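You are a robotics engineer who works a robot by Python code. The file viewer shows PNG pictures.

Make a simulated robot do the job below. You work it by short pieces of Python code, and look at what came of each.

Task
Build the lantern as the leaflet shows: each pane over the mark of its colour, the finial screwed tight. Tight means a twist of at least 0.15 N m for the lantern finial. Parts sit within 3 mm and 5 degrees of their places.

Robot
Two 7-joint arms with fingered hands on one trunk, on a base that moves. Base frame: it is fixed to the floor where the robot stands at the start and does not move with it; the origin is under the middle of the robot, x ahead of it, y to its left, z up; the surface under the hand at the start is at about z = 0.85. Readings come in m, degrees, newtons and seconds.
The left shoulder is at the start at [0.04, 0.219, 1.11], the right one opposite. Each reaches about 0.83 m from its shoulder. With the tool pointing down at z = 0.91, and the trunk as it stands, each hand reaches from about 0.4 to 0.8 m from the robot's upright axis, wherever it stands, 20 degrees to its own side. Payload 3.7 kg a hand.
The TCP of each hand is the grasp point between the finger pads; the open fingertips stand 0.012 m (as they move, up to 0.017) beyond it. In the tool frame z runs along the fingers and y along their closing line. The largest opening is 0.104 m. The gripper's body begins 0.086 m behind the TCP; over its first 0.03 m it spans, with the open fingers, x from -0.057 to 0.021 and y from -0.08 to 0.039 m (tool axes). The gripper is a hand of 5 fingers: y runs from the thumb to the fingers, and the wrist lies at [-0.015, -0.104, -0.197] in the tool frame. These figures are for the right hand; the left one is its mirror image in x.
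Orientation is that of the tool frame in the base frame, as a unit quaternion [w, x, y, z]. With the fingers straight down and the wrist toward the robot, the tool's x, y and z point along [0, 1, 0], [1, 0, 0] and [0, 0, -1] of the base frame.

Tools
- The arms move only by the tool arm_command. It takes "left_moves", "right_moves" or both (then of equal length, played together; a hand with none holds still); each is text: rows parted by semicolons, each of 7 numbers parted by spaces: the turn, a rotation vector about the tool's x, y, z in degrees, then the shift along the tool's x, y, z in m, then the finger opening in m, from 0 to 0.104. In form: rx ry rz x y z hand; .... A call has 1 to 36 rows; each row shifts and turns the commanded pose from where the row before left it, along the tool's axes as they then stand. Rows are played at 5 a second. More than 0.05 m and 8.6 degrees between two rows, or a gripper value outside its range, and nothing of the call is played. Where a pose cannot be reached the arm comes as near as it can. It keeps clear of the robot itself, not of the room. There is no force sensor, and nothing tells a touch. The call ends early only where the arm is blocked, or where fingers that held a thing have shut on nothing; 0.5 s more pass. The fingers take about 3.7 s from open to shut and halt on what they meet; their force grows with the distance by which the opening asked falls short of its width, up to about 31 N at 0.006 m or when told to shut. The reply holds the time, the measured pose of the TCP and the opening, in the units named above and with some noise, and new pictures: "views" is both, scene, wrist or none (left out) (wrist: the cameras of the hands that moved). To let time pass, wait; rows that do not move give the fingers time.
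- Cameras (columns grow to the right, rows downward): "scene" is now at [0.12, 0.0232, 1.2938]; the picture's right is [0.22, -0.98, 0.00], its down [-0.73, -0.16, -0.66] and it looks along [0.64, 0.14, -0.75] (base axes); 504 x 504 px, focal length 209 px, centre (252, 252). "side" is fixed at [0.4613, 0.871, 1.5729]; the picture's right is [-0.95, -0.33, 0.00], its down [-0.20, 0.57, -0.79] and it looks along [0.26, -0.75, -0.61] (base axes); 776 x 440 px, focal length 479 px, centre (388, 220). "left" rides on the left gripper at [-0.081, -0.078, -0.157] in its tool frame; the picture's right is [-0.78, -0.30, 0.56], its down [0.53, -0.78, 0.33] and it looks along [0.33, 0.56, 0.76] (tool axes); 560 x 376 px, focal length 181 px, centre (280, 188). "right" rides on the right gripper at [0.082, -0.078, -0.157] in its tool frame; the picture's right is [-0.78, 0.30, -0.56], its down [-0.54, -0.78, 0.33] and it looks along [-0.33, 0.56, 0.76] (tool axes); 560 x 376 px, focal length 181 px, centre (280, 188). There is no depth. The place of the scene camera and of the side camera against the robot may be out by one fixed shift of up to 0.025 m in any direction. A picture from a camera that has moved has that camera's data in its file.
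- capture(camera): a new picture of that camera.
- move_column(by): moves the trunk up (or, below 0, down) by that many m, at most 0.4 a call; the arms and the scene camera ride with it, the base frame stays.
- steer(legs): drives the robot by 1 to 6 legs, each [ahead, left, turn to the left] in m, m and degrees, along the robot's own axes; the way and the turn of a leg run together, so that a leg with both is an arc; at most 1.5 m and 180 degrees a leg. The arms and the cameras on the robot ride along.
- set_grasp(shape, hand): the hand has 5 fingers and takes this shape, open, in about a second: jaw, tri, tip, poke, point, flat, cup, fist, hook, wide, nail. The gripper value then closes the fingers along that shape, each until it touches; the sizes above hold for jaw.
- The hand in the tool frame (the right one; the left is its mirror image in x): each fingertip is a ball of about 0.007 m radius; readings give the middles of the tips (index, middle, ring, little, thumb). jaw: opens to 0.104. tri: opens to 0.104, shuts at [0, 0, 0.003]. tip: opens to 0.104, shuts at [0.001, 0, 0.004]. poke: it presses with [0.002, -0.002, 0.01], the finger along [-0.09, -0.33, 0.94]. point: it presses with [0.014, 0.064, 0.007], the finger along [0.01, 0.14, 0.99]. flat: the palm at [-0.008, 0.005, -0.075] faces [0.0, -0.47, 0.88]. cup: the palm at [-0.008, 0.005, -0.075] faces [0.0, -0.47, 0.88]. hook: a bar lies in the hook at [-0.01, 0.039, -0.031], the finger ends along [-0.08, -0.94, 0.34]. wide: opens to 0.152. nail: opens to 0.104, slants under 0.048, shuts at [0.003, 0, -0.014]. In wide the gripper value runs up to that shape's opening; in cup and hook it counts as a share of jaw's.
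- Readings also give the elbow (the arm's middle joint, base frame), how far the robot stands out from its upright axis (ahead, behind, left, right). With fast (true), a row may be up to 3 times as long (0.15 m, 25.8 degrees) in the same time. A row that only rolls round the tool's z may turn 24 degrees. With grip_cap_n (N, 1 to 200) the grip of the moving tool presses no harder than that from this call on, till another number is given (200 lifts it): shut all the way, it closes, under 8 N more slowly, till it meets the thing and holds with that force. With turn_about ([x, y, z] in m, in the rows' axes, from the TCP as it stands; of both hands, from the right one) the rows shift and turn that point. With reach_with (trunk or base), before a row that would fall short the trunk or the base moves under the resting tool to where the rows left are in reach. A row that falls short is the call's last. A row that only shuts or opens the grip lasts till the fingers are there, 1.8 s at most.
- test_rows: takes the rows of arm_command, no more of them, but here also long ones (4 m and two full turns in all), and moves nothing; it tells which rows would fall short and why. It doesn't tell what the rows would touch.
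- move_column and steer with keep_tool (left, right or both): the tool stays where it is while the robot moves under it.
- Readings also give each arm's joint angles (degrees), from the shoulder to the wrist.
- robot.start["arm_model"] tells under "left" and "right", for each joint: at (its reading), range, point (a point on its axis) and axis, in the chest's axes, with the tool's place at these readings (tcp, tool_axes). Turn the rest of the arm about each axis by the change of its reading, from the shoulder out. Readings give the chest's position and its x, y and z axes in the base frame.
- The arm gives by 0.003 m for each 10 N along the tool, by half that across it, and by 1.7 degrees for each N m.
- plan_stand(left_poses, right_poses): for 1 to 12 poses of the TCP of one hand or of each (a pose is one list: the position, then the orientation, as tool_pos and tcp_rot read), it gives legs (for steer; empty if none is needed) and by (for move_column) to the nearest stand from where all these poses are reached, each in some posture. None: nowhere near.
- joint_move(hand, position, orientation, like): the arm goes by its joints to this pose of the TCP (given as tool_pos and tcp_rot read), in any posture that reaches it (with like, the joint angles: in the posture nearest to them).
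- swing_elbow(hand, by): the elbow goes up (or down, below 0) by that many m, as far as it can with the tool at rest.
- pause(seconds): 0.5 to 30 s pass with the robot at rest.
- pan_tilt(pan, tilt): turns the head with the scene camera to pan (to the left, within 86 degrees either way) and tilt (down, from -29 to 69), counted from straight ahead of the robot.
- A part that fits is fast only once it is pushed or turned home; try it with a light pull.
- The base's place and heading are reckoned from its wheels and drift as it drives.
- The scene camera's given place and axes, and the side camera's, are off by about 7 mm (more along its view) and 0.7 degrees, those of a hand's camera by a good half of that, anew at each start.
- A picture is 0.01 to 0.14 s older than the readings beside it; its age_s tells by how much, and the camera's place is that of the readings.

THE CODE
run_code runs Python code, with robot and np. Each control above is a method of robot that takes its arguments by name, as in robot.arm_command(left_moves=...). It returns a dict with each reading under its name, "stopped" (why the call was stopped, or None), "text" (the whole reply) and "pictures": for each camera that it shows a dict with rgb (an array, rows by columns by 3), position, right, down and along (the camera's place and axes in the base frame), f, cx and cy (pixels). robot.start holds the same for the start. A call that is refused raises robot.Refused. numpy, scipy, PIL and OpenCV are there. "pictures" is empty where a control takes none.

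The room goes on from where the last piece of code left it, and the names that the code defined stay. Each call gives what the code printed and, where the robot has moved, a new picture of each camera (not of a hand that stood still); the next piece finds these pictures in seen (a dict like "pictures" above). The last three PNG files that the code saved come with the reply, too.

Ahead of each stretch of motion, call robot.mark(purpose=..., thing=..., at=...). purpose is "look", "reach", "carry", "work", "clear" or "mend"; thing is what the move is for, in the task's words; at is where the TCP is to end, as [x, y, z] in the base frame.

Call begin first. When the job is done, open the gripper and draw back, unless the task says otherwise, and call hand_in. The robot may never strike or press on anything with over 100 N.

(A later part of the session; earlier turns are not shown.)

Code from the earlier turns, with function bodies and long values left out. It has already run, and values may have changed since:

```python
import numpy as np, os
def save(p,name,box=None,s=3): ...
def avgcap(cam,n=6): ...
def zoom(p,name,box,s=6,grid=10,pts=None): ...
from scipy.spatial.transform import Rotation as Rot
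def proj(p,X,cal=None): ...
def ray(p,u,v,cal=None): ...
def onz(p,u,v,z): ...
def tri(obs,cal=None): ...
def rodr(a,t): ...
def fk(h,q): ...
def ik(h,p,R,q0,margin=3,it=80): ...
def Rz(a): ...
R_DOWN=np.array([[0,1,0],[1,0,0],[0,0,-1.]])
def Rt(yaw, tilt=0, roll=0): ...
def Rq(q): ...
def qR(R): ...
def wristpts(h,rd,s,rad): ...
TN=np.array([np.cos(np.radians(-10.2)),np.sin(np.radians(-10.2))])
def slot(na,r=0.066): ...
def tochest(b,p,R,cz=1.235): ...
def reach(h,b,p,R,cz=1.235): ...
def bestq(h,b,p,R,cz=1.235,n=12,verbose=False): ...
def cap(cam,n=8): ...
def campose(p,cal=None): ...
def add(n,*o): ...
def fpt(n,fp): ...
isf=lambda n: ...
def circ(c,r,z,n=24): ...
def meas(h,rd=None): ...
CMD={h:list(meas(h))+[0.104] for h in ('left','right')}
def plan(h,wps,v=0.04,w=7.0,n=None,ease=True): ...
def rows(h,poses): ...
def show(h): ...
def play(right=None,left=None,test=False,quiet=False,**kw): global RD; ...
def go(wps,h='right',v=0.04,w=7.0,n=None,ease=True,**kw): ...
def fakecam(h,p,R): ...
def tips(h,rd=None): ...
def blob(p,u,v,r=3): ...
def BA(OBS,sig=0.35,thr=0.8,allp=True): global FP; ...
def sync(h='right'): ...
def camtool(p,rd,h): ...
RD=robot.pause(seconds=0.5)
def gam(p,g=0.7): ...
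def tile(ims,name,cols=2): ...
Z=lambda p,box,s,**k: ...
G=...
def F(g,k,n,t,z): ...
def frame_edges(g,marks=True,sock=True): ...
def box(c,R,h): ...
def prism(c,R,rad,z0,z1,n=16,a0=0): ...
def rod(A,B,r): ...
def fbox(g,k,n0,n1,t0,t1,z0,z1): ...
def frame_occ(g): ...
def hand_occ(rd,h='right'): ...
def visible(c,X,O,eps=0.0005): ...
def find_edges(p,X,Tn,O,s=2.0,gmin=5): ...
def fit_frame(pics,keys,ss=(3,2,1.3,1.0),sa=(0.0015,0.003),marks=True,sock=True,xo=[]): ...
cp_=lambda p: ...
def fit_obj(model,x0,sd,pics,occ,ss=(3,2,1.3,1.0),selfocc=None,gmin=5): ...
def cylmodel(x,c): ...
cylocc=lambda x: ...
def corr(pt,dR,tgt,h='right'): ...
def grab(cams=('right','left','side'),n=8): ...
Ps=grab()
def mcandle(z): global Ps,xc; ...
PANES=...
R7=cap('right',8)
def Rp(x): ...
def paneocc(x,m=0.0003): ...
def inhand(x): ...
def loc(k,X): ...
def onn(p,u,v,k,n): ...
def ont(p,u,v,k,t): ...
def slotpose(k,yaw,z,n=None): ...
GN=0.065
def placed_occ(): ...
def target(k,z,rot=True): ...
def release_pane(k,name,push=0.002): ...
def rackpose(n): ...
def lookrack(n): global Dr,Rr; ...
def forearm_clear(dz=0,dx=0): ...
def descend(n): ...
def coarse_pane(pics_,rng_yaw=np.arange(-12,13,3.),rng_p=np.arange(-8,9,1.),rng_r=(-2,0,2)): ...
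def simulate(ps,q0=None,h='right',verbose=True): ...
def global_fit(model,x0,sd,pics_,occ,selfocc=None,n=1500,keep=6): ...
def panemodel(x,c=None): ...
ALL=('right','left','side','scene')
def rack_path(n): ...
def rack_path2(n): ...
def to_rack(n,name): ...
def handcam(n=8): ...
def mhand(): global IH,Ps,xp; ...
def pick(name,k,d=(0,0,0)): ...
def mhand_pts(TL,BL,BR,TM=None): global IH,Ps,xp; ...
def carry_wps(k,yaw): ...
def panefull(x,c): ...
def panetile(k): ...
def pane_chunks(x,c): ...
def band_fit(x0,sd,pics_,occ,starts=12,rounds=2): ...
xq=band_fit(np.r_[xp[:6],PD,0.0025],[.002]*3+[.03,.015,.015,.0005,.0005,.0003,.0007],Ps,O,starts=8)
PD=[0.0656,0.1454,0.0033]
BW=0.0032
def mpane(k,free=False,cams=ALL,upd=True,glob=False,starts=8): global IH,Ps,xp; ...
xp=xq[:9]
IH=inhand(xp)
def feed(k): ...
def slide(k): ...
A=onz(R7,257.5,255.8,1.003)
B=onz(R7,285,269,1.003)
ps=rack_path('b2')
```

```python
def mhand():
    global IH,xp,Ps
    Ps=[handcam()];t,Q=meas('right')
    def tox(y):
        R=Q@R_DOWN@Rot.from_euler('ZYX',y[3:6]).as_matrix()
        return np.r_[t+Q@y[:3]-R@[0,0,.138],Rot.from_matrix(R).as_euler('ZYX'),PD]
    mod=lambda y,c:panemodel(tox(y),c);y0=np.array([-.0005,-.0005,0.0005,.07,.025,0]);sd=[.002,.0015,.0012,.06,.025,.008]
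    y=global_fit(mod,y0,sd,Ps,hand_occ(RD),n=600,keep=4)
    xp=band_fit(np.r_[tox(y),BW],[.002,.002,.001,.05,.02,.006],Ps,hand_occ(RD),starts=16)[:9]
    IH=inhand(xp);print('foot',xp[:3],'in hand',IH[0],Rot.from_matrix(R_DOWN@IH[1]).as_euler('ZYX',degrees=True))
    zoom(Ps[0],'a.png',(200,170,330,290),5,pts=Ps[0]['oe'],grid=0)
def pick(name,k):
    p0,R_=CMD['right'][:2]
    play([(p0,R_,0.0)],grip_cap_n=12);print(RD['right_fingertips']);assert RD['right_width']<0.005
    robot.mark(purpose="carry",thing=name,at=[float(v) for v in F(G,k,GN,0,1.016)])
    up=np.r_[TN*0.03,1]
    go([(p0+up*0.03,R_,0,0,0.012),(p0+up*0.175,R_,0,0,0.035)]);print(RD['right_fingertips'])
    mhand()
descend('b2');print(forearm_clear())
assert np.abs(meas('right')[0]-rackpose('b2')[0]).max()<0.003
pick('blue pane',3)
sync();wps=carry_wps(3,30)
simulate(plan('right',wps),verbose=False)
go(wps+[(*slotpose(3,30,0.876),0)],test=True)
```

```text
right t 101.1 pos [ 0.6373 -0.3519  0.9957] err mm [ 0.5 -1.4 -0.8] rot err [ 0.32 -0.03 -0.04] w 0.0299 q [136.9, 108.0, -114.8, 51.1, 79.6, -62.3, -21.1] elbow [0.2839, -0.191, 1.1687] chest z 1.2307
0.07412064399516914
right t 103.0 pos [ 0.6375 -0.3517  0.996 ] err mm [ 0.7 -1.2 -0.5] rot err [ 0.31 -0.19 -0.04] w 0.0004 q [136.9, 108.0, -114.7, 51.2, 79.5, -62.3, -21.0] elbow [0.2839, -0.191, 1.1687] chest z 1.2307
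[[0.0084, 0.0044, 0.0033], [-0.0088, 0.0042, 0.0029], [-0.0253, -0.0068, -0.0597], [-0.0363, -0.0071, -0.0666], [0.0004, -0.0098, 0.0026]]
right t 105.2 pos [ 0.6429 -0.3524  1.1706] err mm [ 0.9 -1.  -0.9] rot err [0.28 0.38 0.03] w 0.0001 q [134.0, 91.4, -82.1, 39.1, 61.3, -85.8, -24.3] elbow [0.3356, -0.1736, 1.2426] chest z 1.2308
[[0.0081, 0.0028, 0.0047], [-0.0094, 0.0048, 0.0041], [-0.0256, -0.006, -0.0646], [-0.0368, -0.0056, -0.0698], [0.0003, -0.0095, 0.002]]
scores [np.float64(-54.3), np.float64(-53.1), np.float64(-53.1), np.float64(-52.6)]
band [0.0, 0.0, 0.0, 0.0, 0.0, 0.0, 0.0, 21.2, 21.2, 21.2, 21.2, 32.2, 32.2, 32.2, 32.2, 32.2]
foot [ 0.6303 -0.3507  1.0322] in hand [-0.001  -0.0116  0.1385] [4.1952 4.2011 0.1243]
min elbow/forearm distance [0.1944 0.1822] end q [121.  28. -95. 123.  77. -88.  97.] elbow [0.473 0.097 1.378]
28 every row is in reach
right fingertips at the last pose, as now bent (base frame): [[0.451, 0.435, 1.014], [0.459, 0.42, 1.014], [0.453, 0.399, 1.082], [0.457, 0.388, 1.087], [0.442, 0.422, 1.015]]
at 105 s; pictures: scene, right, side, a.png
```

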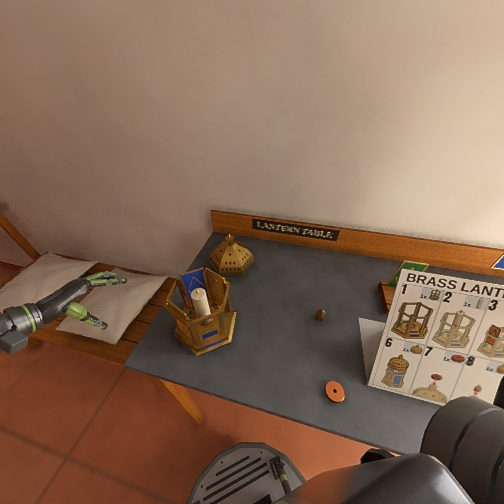

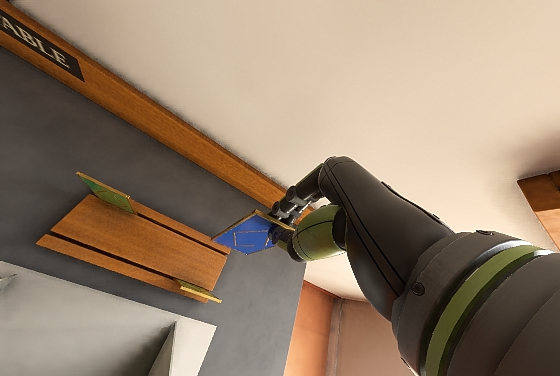

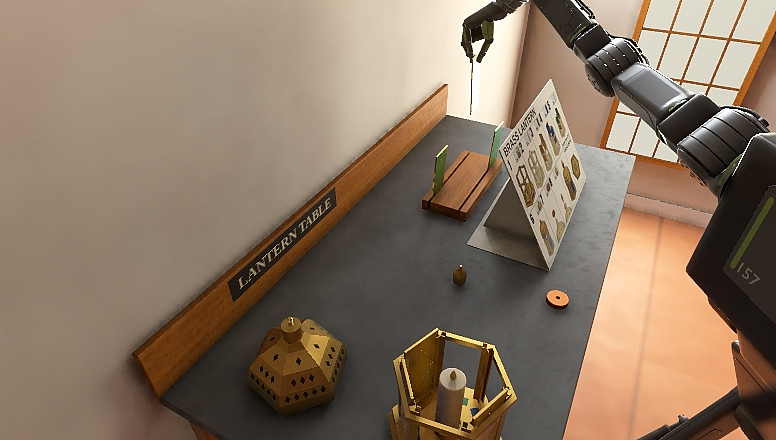

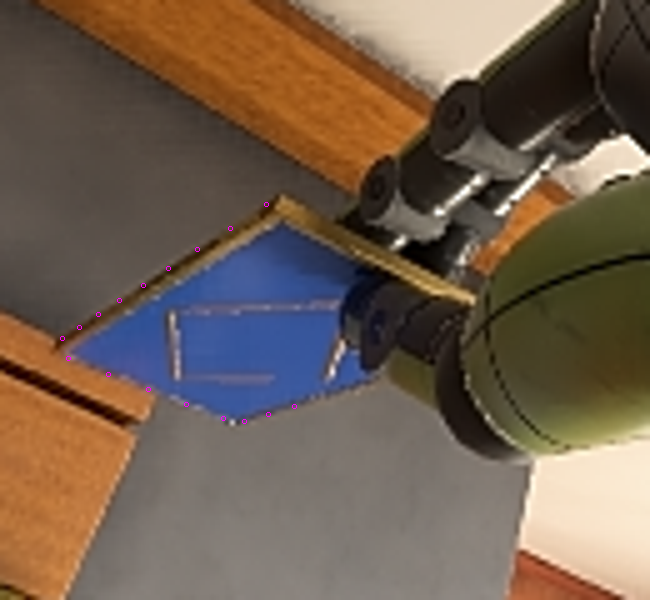

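```python
go(wps)
mpane(3,glob=True)
```

```text
right t 111.2 pos [0.4485 0.4259 1.1695] err mm [-0.4  0.5  2.5] rot err [ 0.44  0.19 -0.02] w 0.0004 q [124.7, 28.5, -97.8, 123.9, 79.1, -85.1, 98.1] elbow [0.4625, 0.094, 1.3942] chest z 1.2305
right 204 med 0.11 adj [ 0.4  0.5 -0.2] [ 0.05 -0.02 -0.02]
left 222 med 0.19 adj [-0.9 -0.2  0.8] [-0.05  0.02  0.13]
side 231 med 0.11 adj [-1.1  1.8  0.4] [ 0.11  0.09 -0.  ]
scene 259 med 0.11 adj [ 1.7  0.4 -0.7] [ 0.01 -0.1   0.1 ]
scores [np.float64(-220.7), np.float64(-219.3), np.float64(-218.5)]
band [0.0, 0.0, 0.0, 0.0, 0.0, 0.0, 0.0, 0.0]
foot [  67.    -6.7 1030.6] top [  67.2   -0.9 1175.8] yaw err 2.75 tilt [-0.18  2.27]
in hand [ 0.0031 -0.0126  0.1384] [6.9703 4.0744 2.1173]
at 111 s; pictures: scene, right, side, a.png
```

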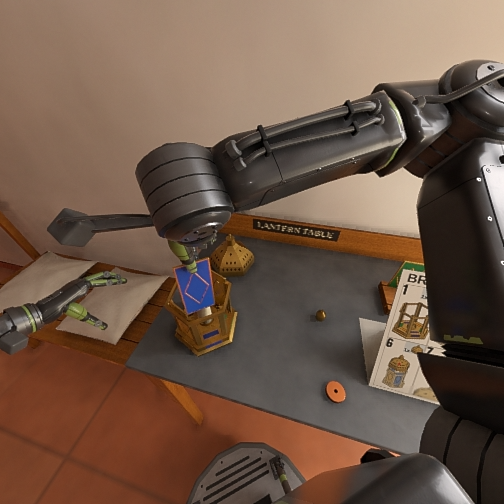

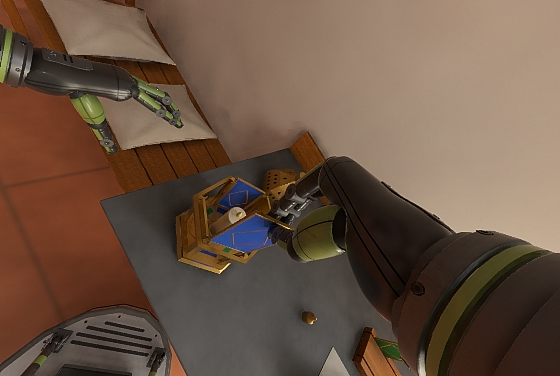

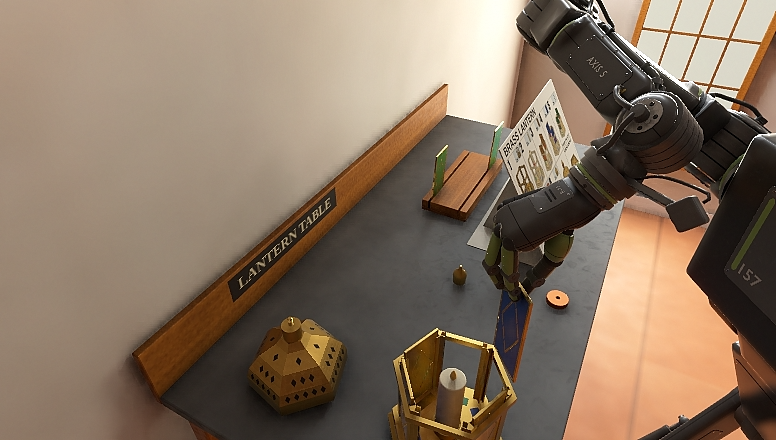

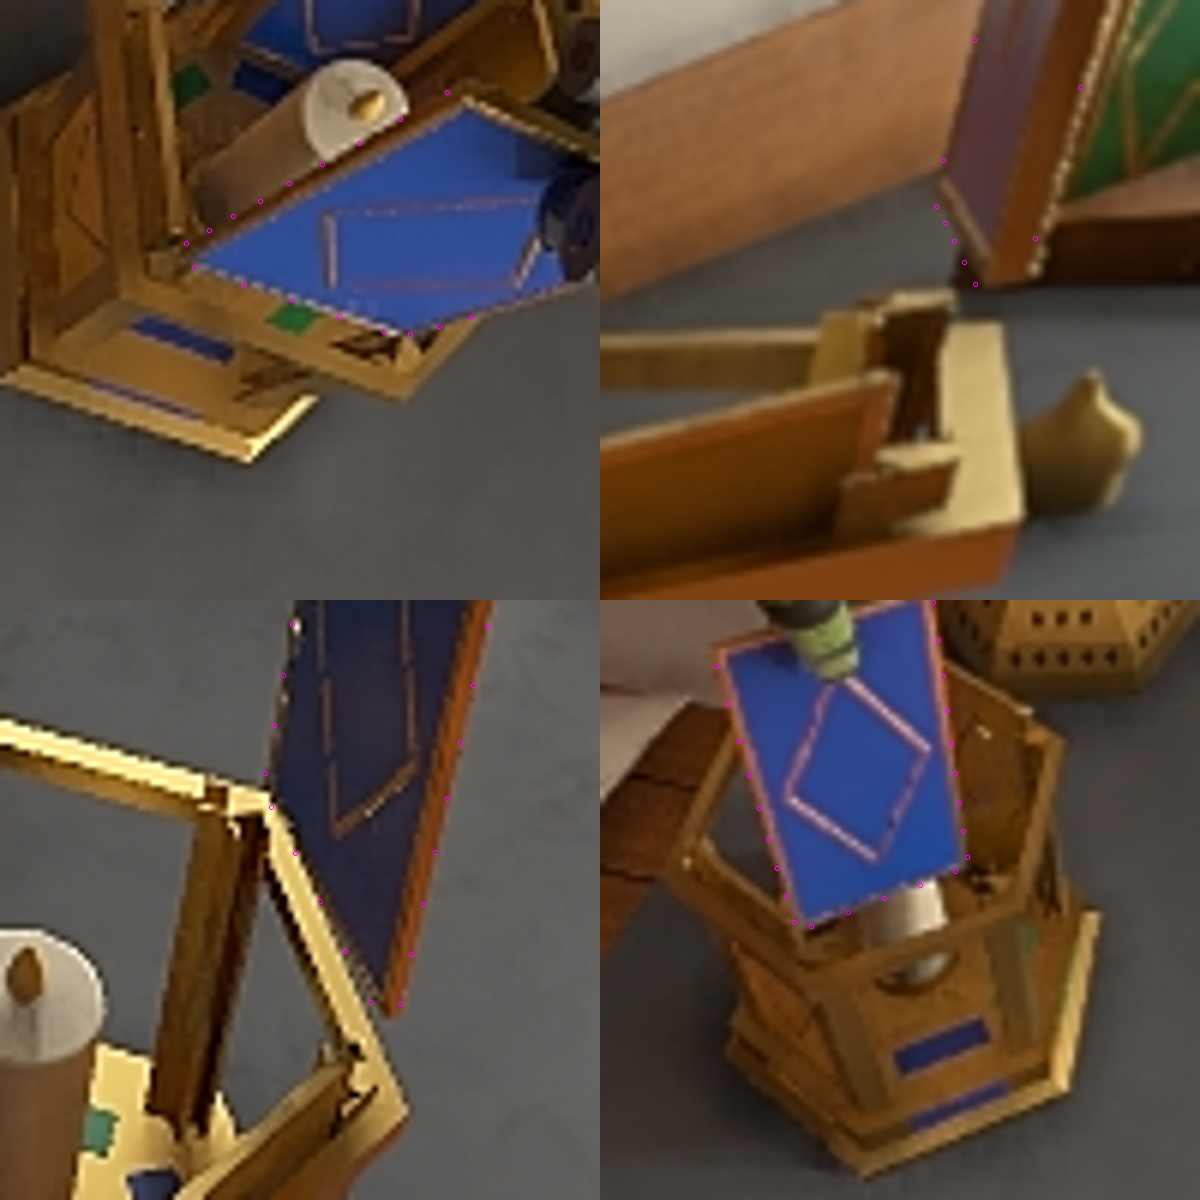

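```python
sync()
go([(*target(3,1.024),0,0.004),(*target(3,1.013),0)],v=0.006,w=2)
mpane(3)
```

```text
right t 112.8 pos [0.4525 0.4271 1.1527] err mm [1.5 1.2 0.7] rot err [ 0.26  0.12 -0.1 ] w 0.0004 q [123.6, 25.7, -99.9, 123.3, 77.5, -87.3, 101.4] elbow [0.4657, 0.1086, 1.3908] chest z 1.2305
right 206 med 0.11 adj [ 0.3  0.  -1.3] [0.07 0.05 0.01]
left 218 med 0.19 adj [-0.8 -0.4  0.9] [-0.06  0.02  0.15]
side 215 med 0.1 adj [-1.   1.7  0.4] [ 0.1   0.08 -0.  ]
scene 255 med 0.19 adj [ 1.7  0.2 -0.7] [-0.01 -0.08  0.12]
band [0.0, 0.0, 0.0, 0.0, 1.8, 2.2, 2.2, 2.2]
foot [  64.4   -0.8 1011.2] top [  63.4   -0.6 1156.6] yaw err 0.88 tilt [0.39 0.09]
in hand [ 0.0039 -0.014   0.1408] [7.9429 4.3802 2.4694]
at 113 s; pictures: scene, right, side, a.png
```

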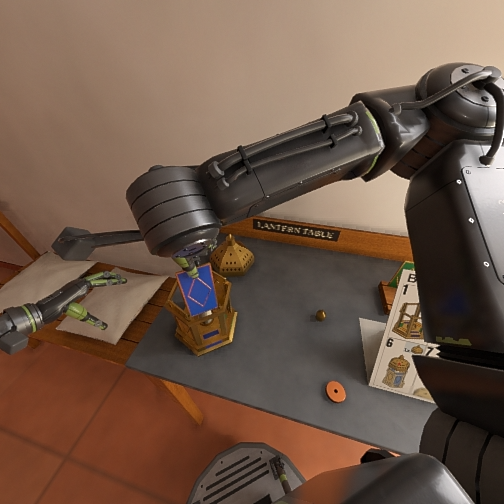

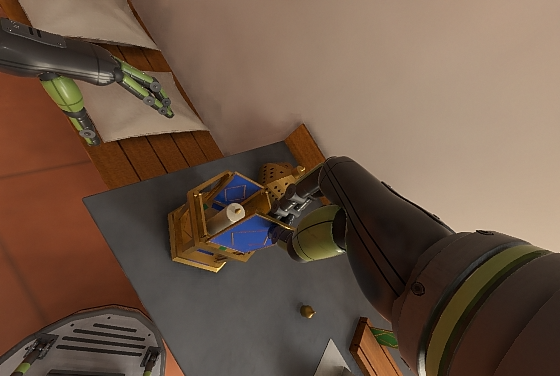

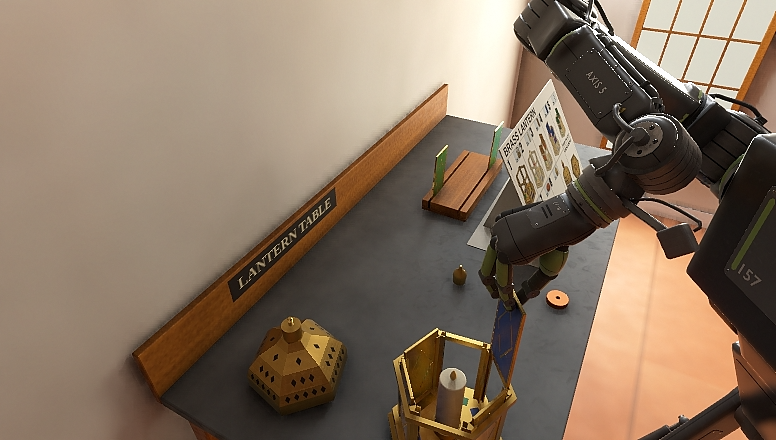

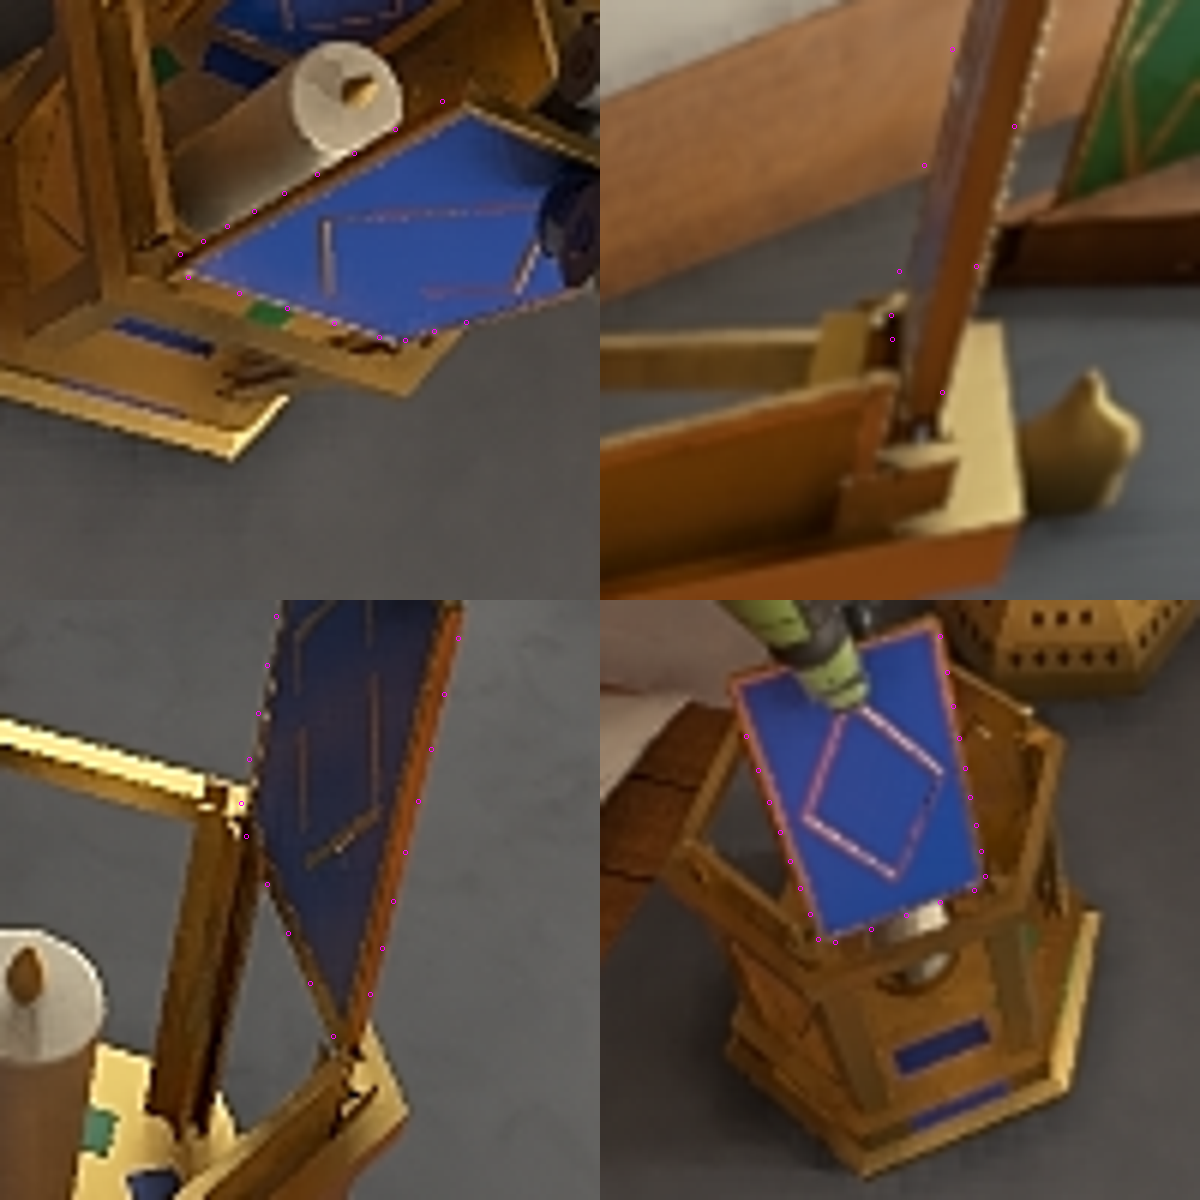

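```python
def rep(k,x):
    R=Rp(x);a=np.degrees(G['a'])+(k+.5)*60
    print('foot',np.round(loc(k,x[:3])*1e3,1),'top',np.round(loc(k,x[:3]+R@[0,0,x[7]])*1e3,1),'yaw err',round((np.degrees(x[3])-a+90)%180-90,2))
O=hand_occ(RD)+frame_occ(G)+placed_occ()
x0=np.r_[F(G,3,GN,0,1.013),G['a']+np.pi/6,0,0,PD]
xa,_=fit_obj(panemodel,x0,[.002,.002,.001]+[.03]*3+[1e-5]*3,Ps,O,ss=(1.5,1.2,1),selfocc=paneocc);rep(3,xa)
xb=band_fit(np.r_[x0,BW],[.001,.001,.0005,.02,.008,.008],[Ps[0],Ps[2],Ps[3]],O,starts=5)[:9];rep(3,xb)
xb=band_fit(np.r_[x0,BW],[.001,.001,.0005,.02,.008,.008],Ps,O,starts=5)[:9];rep(3,xb)
panetile(3)
```

```text
[('right', 65, 0.11), ('left', 42, 0.1), ('side', 81, 0.19), ('scene', 84, 0.11)]
foot [  64.9   -1.1 1013.6] top [  63.4   -0.4 1159. ] yaw err 0.4
band [0.0, 0.0, 0.0, 0.0, 0.0]
foot [  64.9   -0.9 1013.6] top [  63.6   -0.6 1159. ] yaw err 0.28
band [0.0, 0.0, 0.0, 0.0, 0.0]
foot [  64.8   -0.9 1013.4] top [  63.7   -0.6 1158.8] yaw err 0.16
at 113 s; pictures: a.png
```

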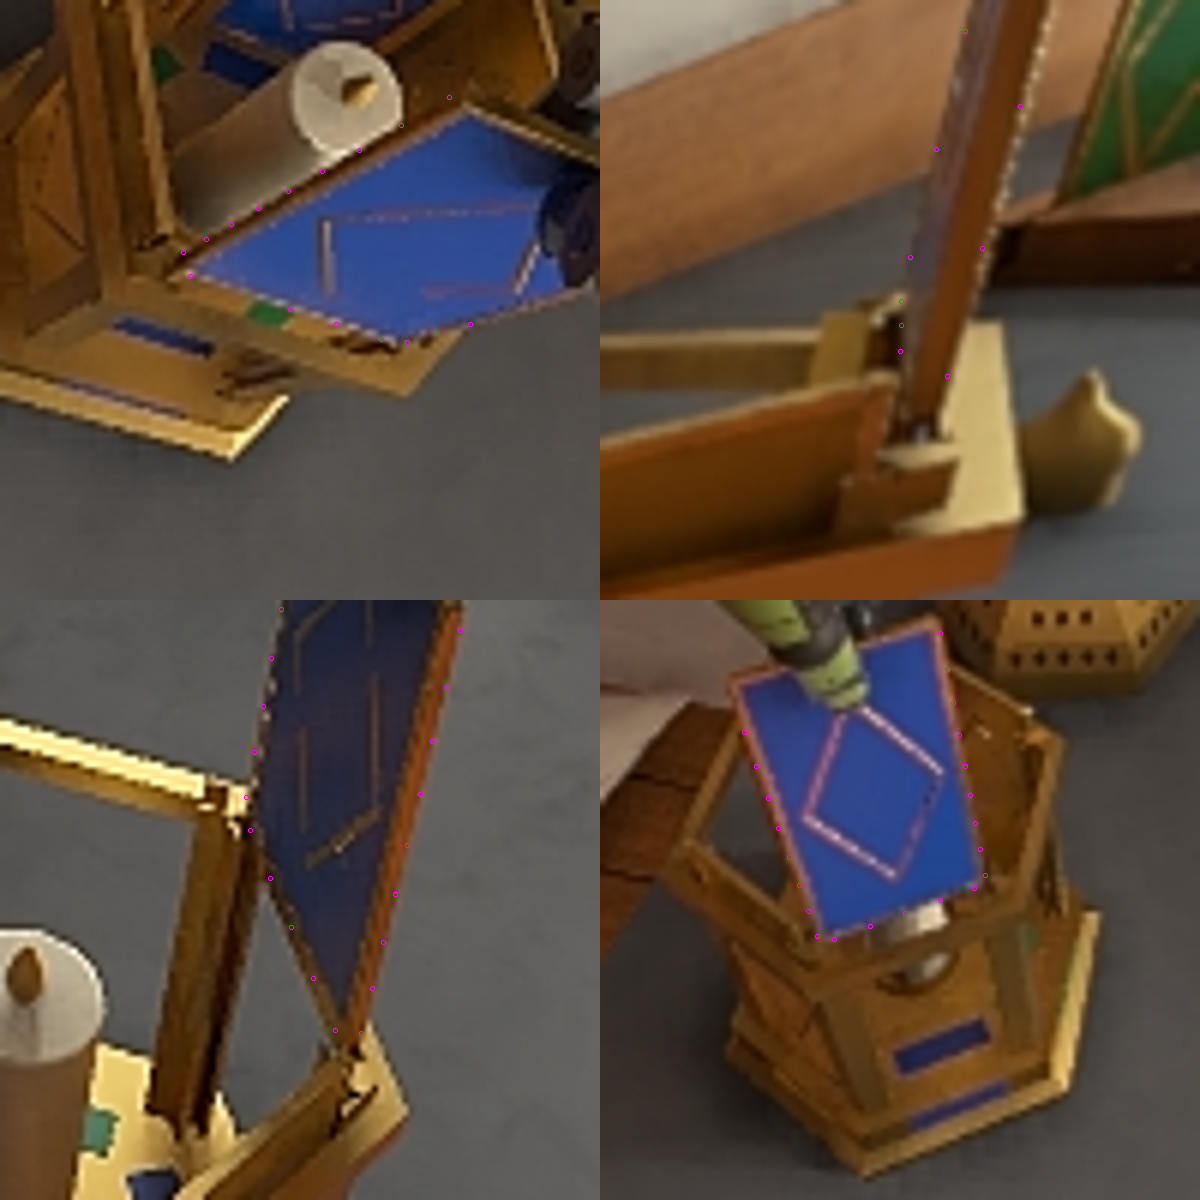

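```python
xp=xb;IH=inhand(xp)
def ihc():
    t,Q=CMD['right'][:2];return Q.T@(xp[:3]-t),Q.T@Rp(xp)
def mpane(k,free=False,cams=ALL,upd=True,glob=False,starts=8,pred=None):
    global Ps,xp,IH
    (t,Q),ih=(meas('right'),IH) if pred is None else (CMD['right'][:2],pred)
    x0=np.r_[t+Q@ih[0],Rot.from_matrix(Q@ih[1]).as_euler('ZYX'),PD]
    Ps=grab(cams)
    fit_frame(Ps,['x','y','a'] if free else [],ss=(3,2,1.3,1),xo=placed_occ()+paneocc(x0,.003),sock=False)
    O=hand_occ(RD)+frame_occ(G)+placed_occ()
    if glob: x0=global_fit(panemodel,x0,[.0025]*3+[.03,.015,.015],Ps,O,paneocc,n=800,keep=3)
    xp=band_fit(np.r_[x0,BW],[.002]*3+[.03,.015,.015],Ps,O,starts=starts)[:9];rep(k,xp)
    keep=[p['oe'] for p in Ps]
    xa,_=fit_obj(panemodel,xp,[.002]*3+[.03]*3+[1e-5]*3,Ps,O,ss=(1.5,1.2,1),selfocc=paneocc);print('  outline:',end=' ');rep(k,xa)
    for p,o in zip(Ps,keep): p['oe']=o
    ih=inhand(xp);print('in hand',ih[0],Rot.from_matrix(R_DOWN@ih[1]).as_euler('ZYX',degrees=True))
    if upd: IH=ih
    panetile(k)
def align(k):
    sync();pr=ihc()
    go([(*target(k,1.024),0,0.004),(*target(k,1.013),0)],v=0.006,w=2)
    mpane(k,pred=pr)
def feed(k):
    pr=ihc()
    go([(*target(k,1.0112,False),0,0.001),(*target(k,0.998,False),0)],v=0.005)
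    mpane(k,starts=6,pred=pr)
    f=loc(k,xp[:3]);ok=f[2]<0.9998 and abs(f[0]-GN)<0.0013 and abs(f[1])<0.0013 and np.degrees(abs(xp[4:6])).max()<1 and meas('right')[0][2]-CMD['right'][0][2]<0.004
    print('entered',ok);return ok
def slide(k):
    pr=ihc()
    go([(*target(k,0.97),0,0,0.012),(*target(k,0.888),0,0,0.014),(*target(k,0.8768),0,0,0.005)])
    mpane(k,upd=False,starts=4,pred=(pr[0]-[0,0,.001],pr[1]))
    zoom(Ps[1],'b.png',(340,40,560,270),4,pts=Ps[1]['oe'])
if feed(3): slide(3)
```

```text
right t 114.3 pos [0.453  0.4235 1.1442] err mm [ 1.7 -1.5  7.6] rot err [ 0.8  -0.11 -0.23] w 0.0001 q [122.5, 26.1, -100.6, 124.5, 75.6, -87.1, 102.7] elbow [0.4675, 0.109, 1.3876] chest z 1.2307
right 204 med 0.1 adj [ 0.5  1.2 -0.8] [-0.03  0.19  0.01]
left 221 med 0.19 adj [-1.4 -2.7  0.3] [-0.14  0.    0.16]
side 214 med 0.11 adj [-1.1  1.8  0.4] [ 0.1   0.08 -0.01]
scene 256 med 0.11 adj [ 2.   0.3 -1.4] [ 0.04 -0.1   0.08]
band [0.0, 0.0, 0.0, 0.0, 0.0, 0.0]
foot [  65.3   -7.1 1007.6] top [  63.8    3.9 1152.5] yaw err 0.36
[('right', 69, 0.19), ('left', 37, 0.2), ('side', 81, 0.2), ('scene', 84, 0.1)]
  outline: foot [  65.2   -7.1 1007.7] top [  63.6    4.  1152.7] yaw err 0.49
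in hand [ 0.0124 -0.0154  0.1356] [7.5787 5.0006 6.3035]
entered False
at 114 s; pictures: scene, right, side, a.png
```

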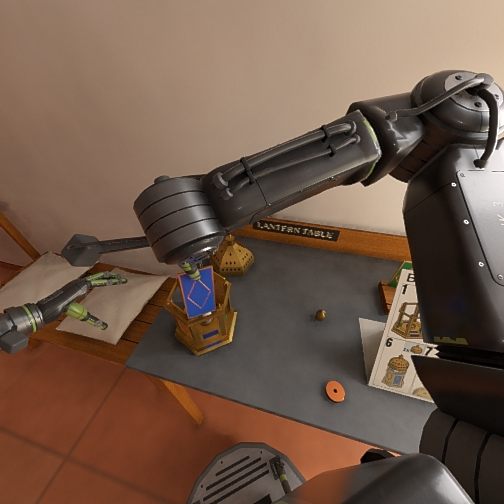

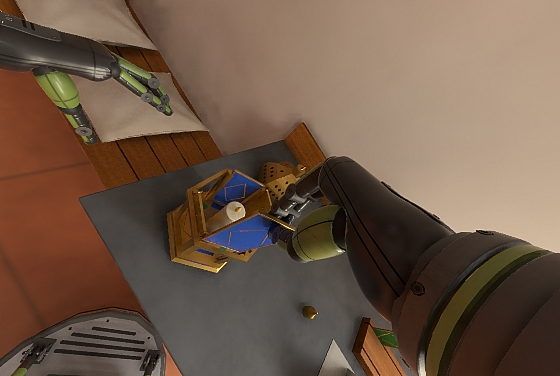

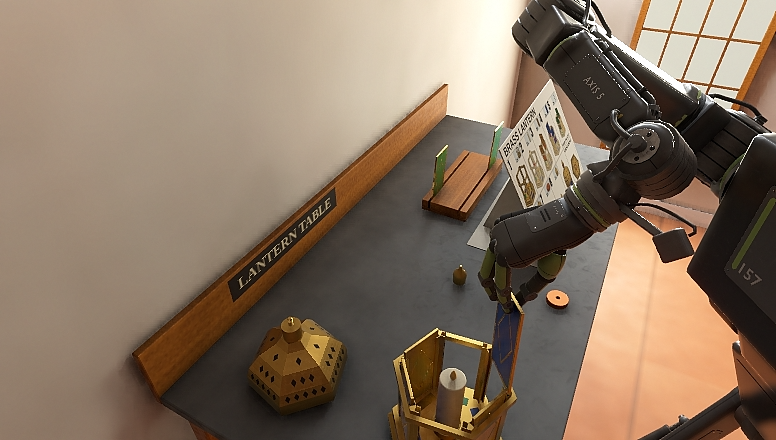

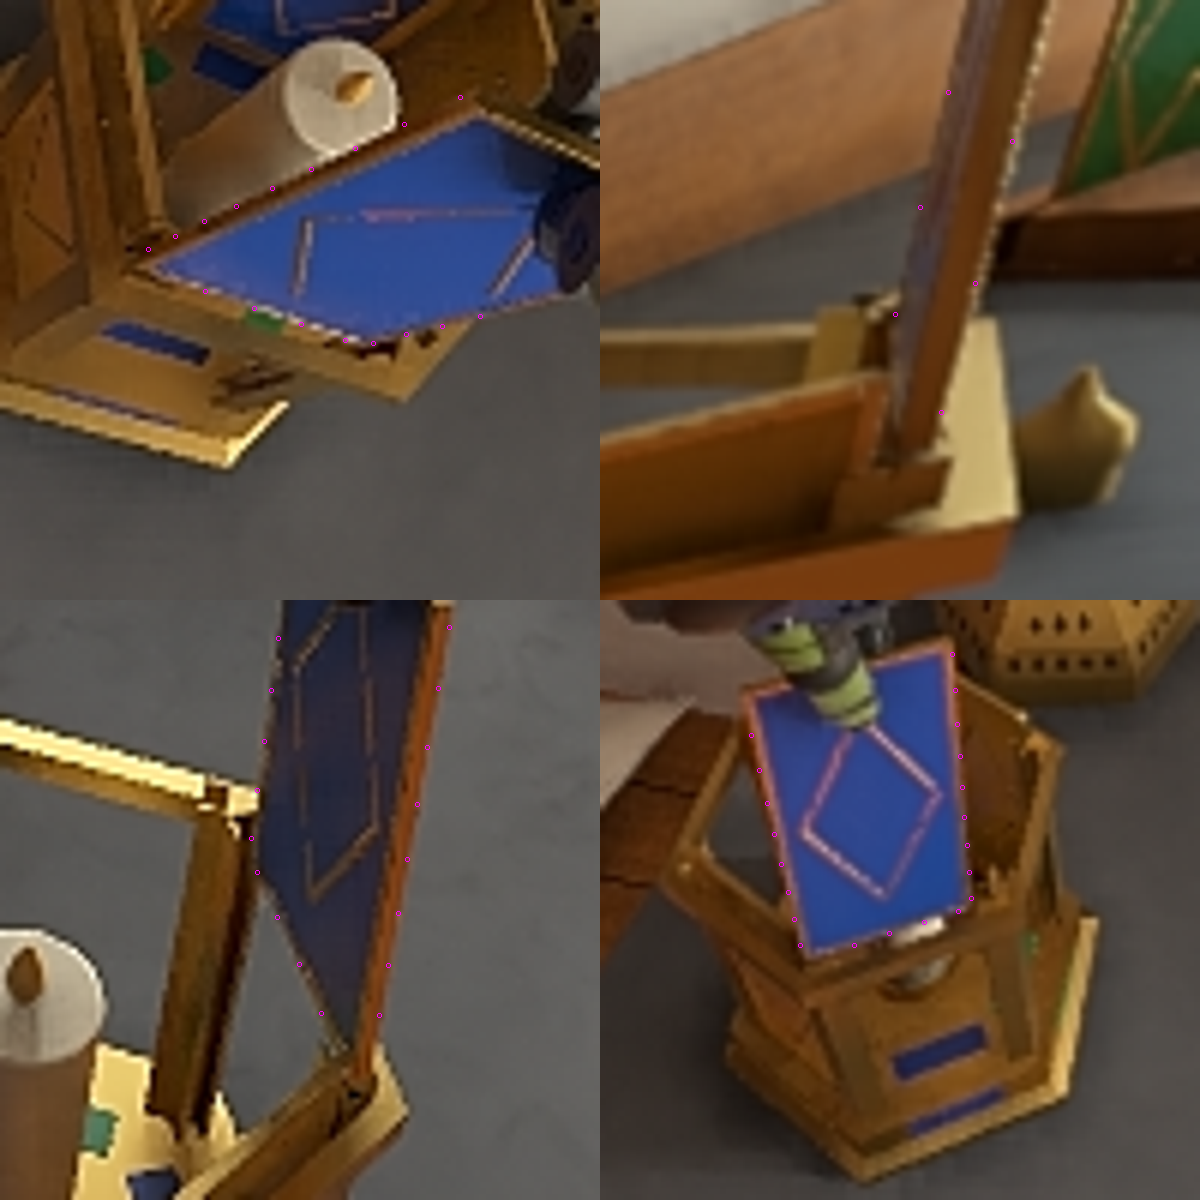

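```python
p0,R_=CMD['right'][:2]
robot.mark(purpose="mend",thing="blue pane",at=[float(v) for v in p0+[0,0,0.02]])
go([(p0+[0,0,0.021],R_,0)],v=0.008)
print(RD['right_fingertips'])
mpane(3,glob=True)
```

```text
right t 115.5 pos [0.4531 0.425  1.1586] err mm [ 1.8 -0.   1. ] rot err [ 0.1   0.09 -0.1 ] w 0.0 q [124.8, 26.1, -99.7, 123.0, 78.9, -87.1, 100.4] elbow [0.4622, 0.1083, 1.3959] chest z 1.2286
[[0.01, 0.0031, 0.0042], [-0.0091, 0.0051, 0.0037], [-0.0258, -0.0039, -0.0641], [-0.0368, -0.0056, -0.0698], [0.001, -0.0103, 0.0023]]
right 209 med 0.13 adj [-0.2  0.8 -0.3] [ 0.02 -0.01 -0.09]
left 222 med 0.2 adj [ 0.6 -0.7  0.6] [-0.08  0.12  0.15]
side 220 med 0.1 adj [-1.   1.8  0.5] [ 0.1   0.07 -0.02]
scene 256 med 0.11 adj [ 1.8  0.4 -1.6] [ 0.04 -0.08  0.08]
scores [np.float64(-239.1), np.float64(-239.1), np.float64(-239.1)]
band [0.0, 0.0, 0.0, 0.0, 0.0, 0.0, 0.0, 0.0]
foot [  66.3    0.2 1017.3] top [  64.5    1.5 1162.7] yaw err -2.12
[('right', 69, 0.24), ('left', 46, 0.24), ('side', 82, 0.15), ('scene', 80, 0.1)]
  outline: foot [  66.5    0.2 1020.4] top [  64.1    1.4 1165.8] yaw err -2.06
in hand [ 0.0053 -0.0154  0.1404] [4.9532 4.7828 2.8345]
at 116 s; pictures: scene, right, side, a.png
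```

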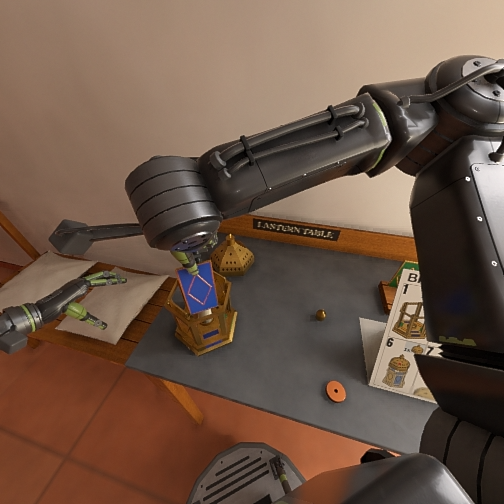

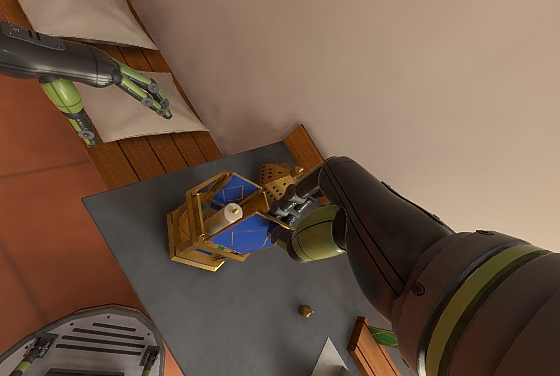

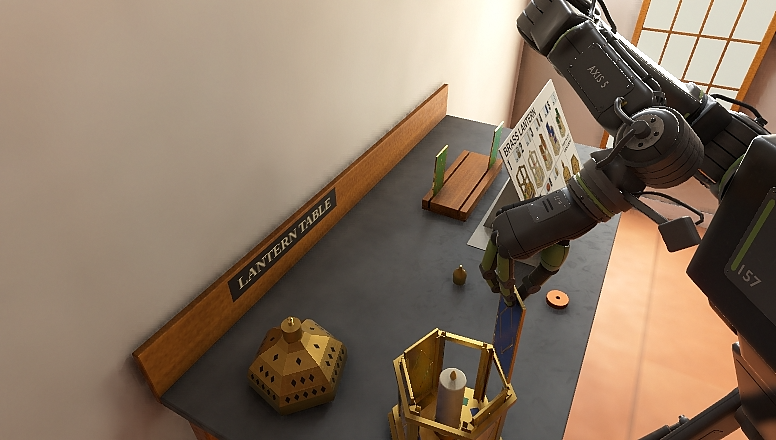

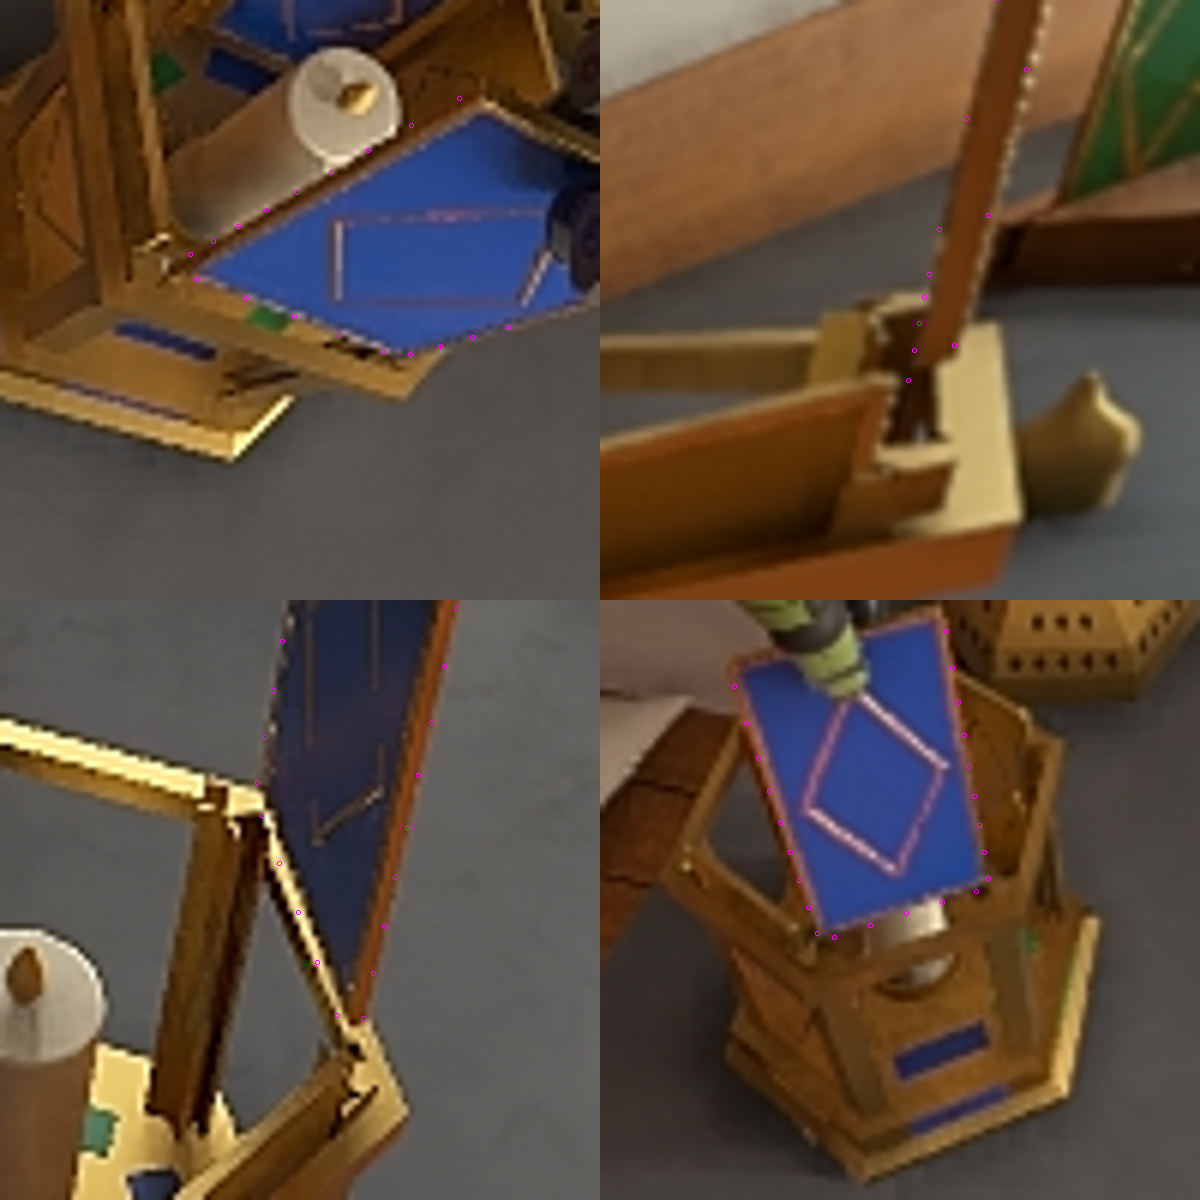

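```python
O=hand_occ(RD)+frame_occ(G)+placed_occ()
xp,_=fit_obj(panemodel,xp+[0,0,.003,0,0,0,0,0,0],[.002]*3+[.03]*3+[1e-5]*3,Ps,O,ss=(1.5,1.2,1),selfocc=paneocc);rep(3,xp)
xp=band_fit(np.r_[xp,BW],[.001,.001,.0005,.02,.008,.008],Ps,O,starts=2)[:9];rep(3,xp)
pr=ihc()
go([(*target(3,1.0115),0)],v=0.004,w=1.2)
mpane(3,pred=pr,starts=2)
```

```text
[('right', 71, 0.22), ('left', 46, 0.24), ('side', 82, 0.11), ('scene', 82, 0.1)]
foot [  66.4    0.2 1020.8] top [  64.2    1.4 1166.2] yaw err -2.05
band [0.0, 0.0]
foot [  66.2    0.2 1018.4] top [  64.5    1.5 1163.7] yaw err -2.16
right t 116.7 pos [0.4525 0.4266 1.1514] err mm [2.4 0.5 0.7] rot err [ 0.05  0.02 -0.11] w 0.0 q [124.1, 26.0, -100.3, 124.3, 76.8, -86.3, 100.0] elbow [0.4626, 0.1077, 1.3912] chest z 1.2286
right 204 med 0.1 adj [-0.6  0.3 -1.2] [0.14 0.14 0.01]
left 218 med 0.19 adj [ 0.5 -0.8  1. ] [-0.09  0.14  0.17]
side 215 med 0.1 adj [-1.   1.7  0.4] [ 0.1   0.08 -0.01]
scene 256 med 0.11 adj [ 2.2  0.1 -1.3] [ 0.01 -0.14  0.08]
band [0.0, 0.0]
foot [  65.7   -1.  1013.4] top [  64.5   -0.4 1158.8] yaw err 1.85
[('right', 70, 0.17), ('left', 46, 0.18), ('side', 76, 0.11), ('scene', 82, 0.11)]
  outline: foot [  65.7   -1.1 1012.7] top [  64.2   -0.4 1158.1] yaw err 2.1
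in hand [ 0.0061 -0.0167  0.1369] [6.7998 5.1755 3.2945]
at 117 s; pictures: scene, right, side, a.png
```

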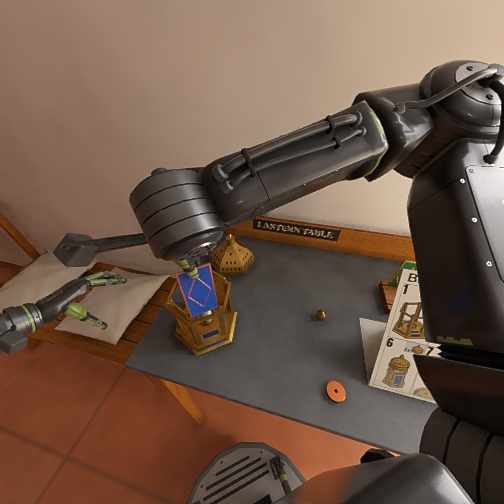

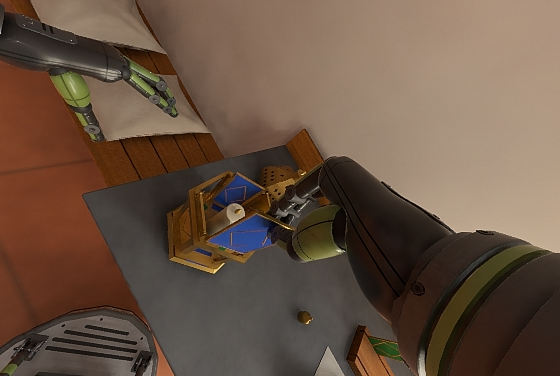

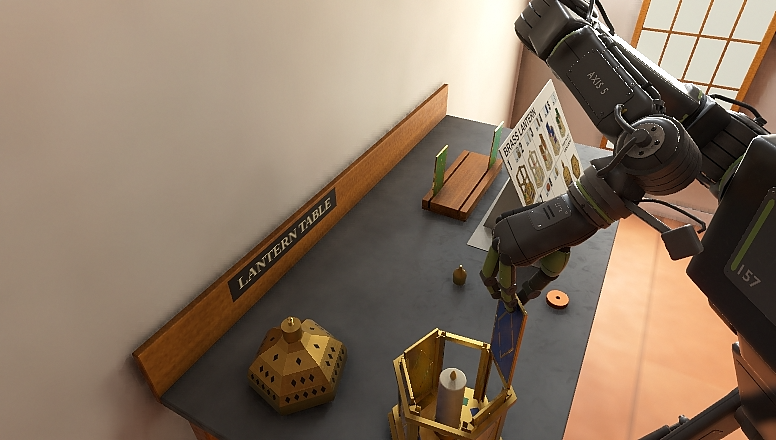

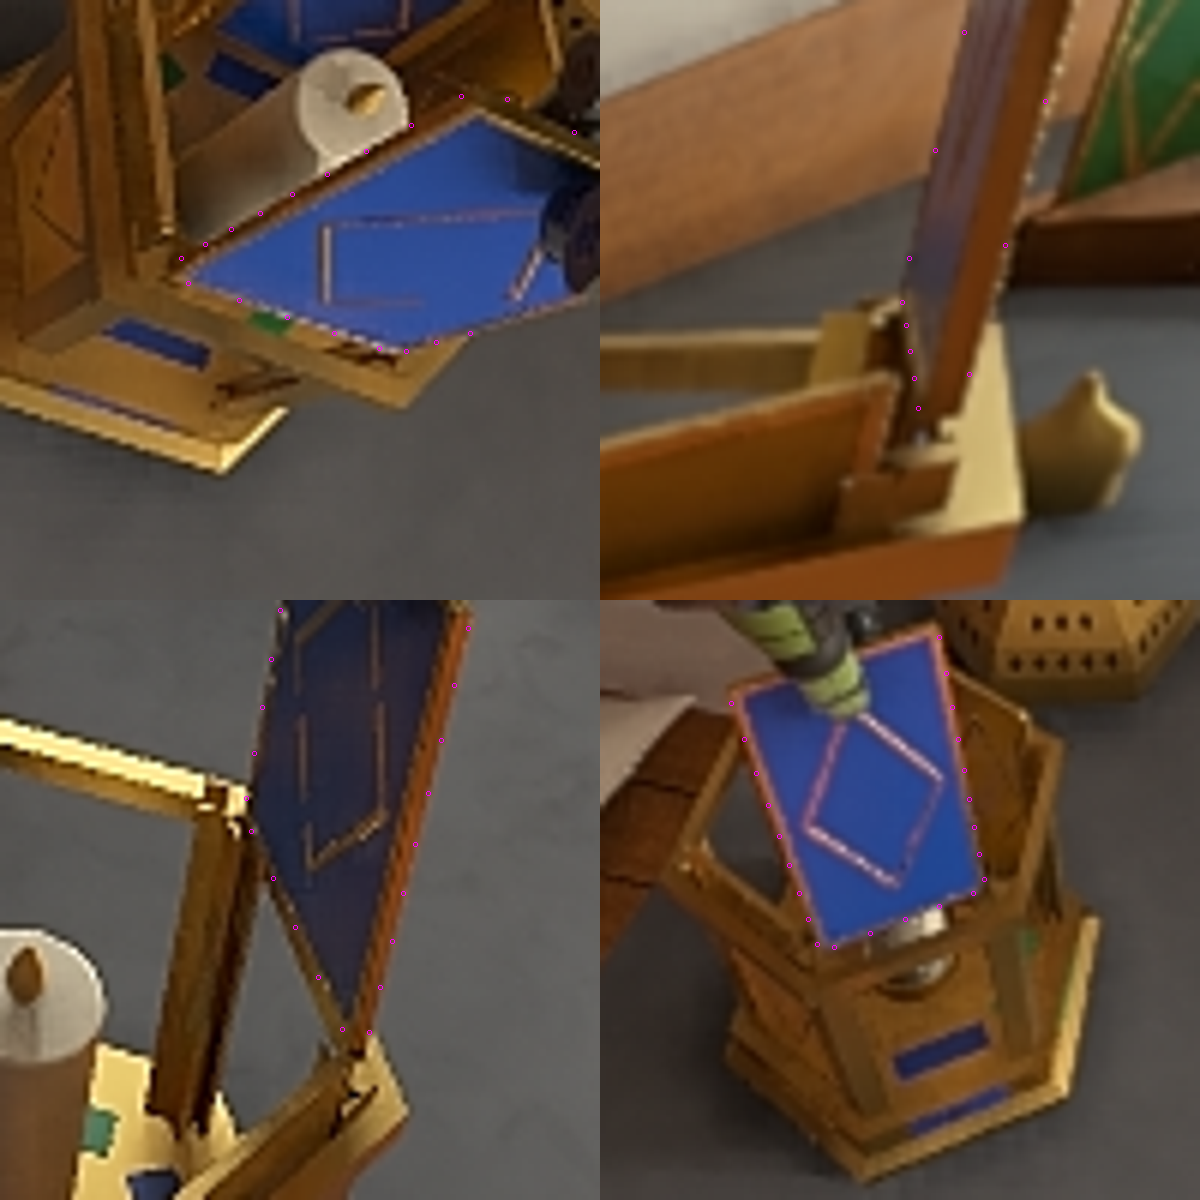

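```python
def target(k,z,rot=True,dn=0,dt=0):
    a=np.degrees(G['a'])+(k+.5)*60;y=np.degrees(xp[3]);e=(y-a+90)%180-90
    dR=Rz(-e) if rot=='yaw' else Rz(y-e)@Rp(xp).T if rot else np.eye(3)
    return corr(xp[:3],dR,F(G,k,GN+dn,dt,z))
xp[2]=1.013
pr=ihc()
robot.mark(purpose="carry",thing="blue pane",at=[float(v) for v in F(G,3,GN,0,1.016)])
play([(*target(3,z,'yaw',-0.0004,0.0007),0) for z in (1.0128,1.0118,1.009,1.006,1.004)])
mpane(3,pred=pr,starts=2)
```

```text
right t 118.2 pos [0.4543 0.4242 1.1427] err mm [ 2.3 -0.9  1. ] rot err [ 0.01  0.23 -0.17] w 0.0 q [123.3, 25.5, -101.1, 124.4, 76.1, -87.1, 102.3] elbow [0.4638, 0.1092, 1.3882] chest z 1.2286
right 207 med 0.1 adj [ 0.7  0.1 -0.3] [0.07 0.05 0.02]
left 215 med 0.19 adj [ 0.6 -0.7  0.9] [-0.09  0.14  0.16]
side 214 med 0.1 adj [-1.   1.7  0.3] [ 0.09  0.08 -0.01]
scene 270 med 0.11 adj [ 2.5  0.3 -1.1] [ 0.02 -0.17  0.07]
band [0.0, 0.0]
foot [  64.9    0.3 1005.1] top [  63.8    1.8 1150.5] yaw err 0.92
[('right', 65, 0.11), ('left', 32, 0.11), ('side', 75, 0.2), ('scene', 77, 0.1)]
  outline: foot [  64.8    0.2 1004.4] top [  63.6    1.9 1149.8] yaw err 1.17
in hand [ 0.0075 -0.016   0.1366] [7.7682 4.8668 3.6594]
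at 118 s; pictures: scene, right, side, a.png
```

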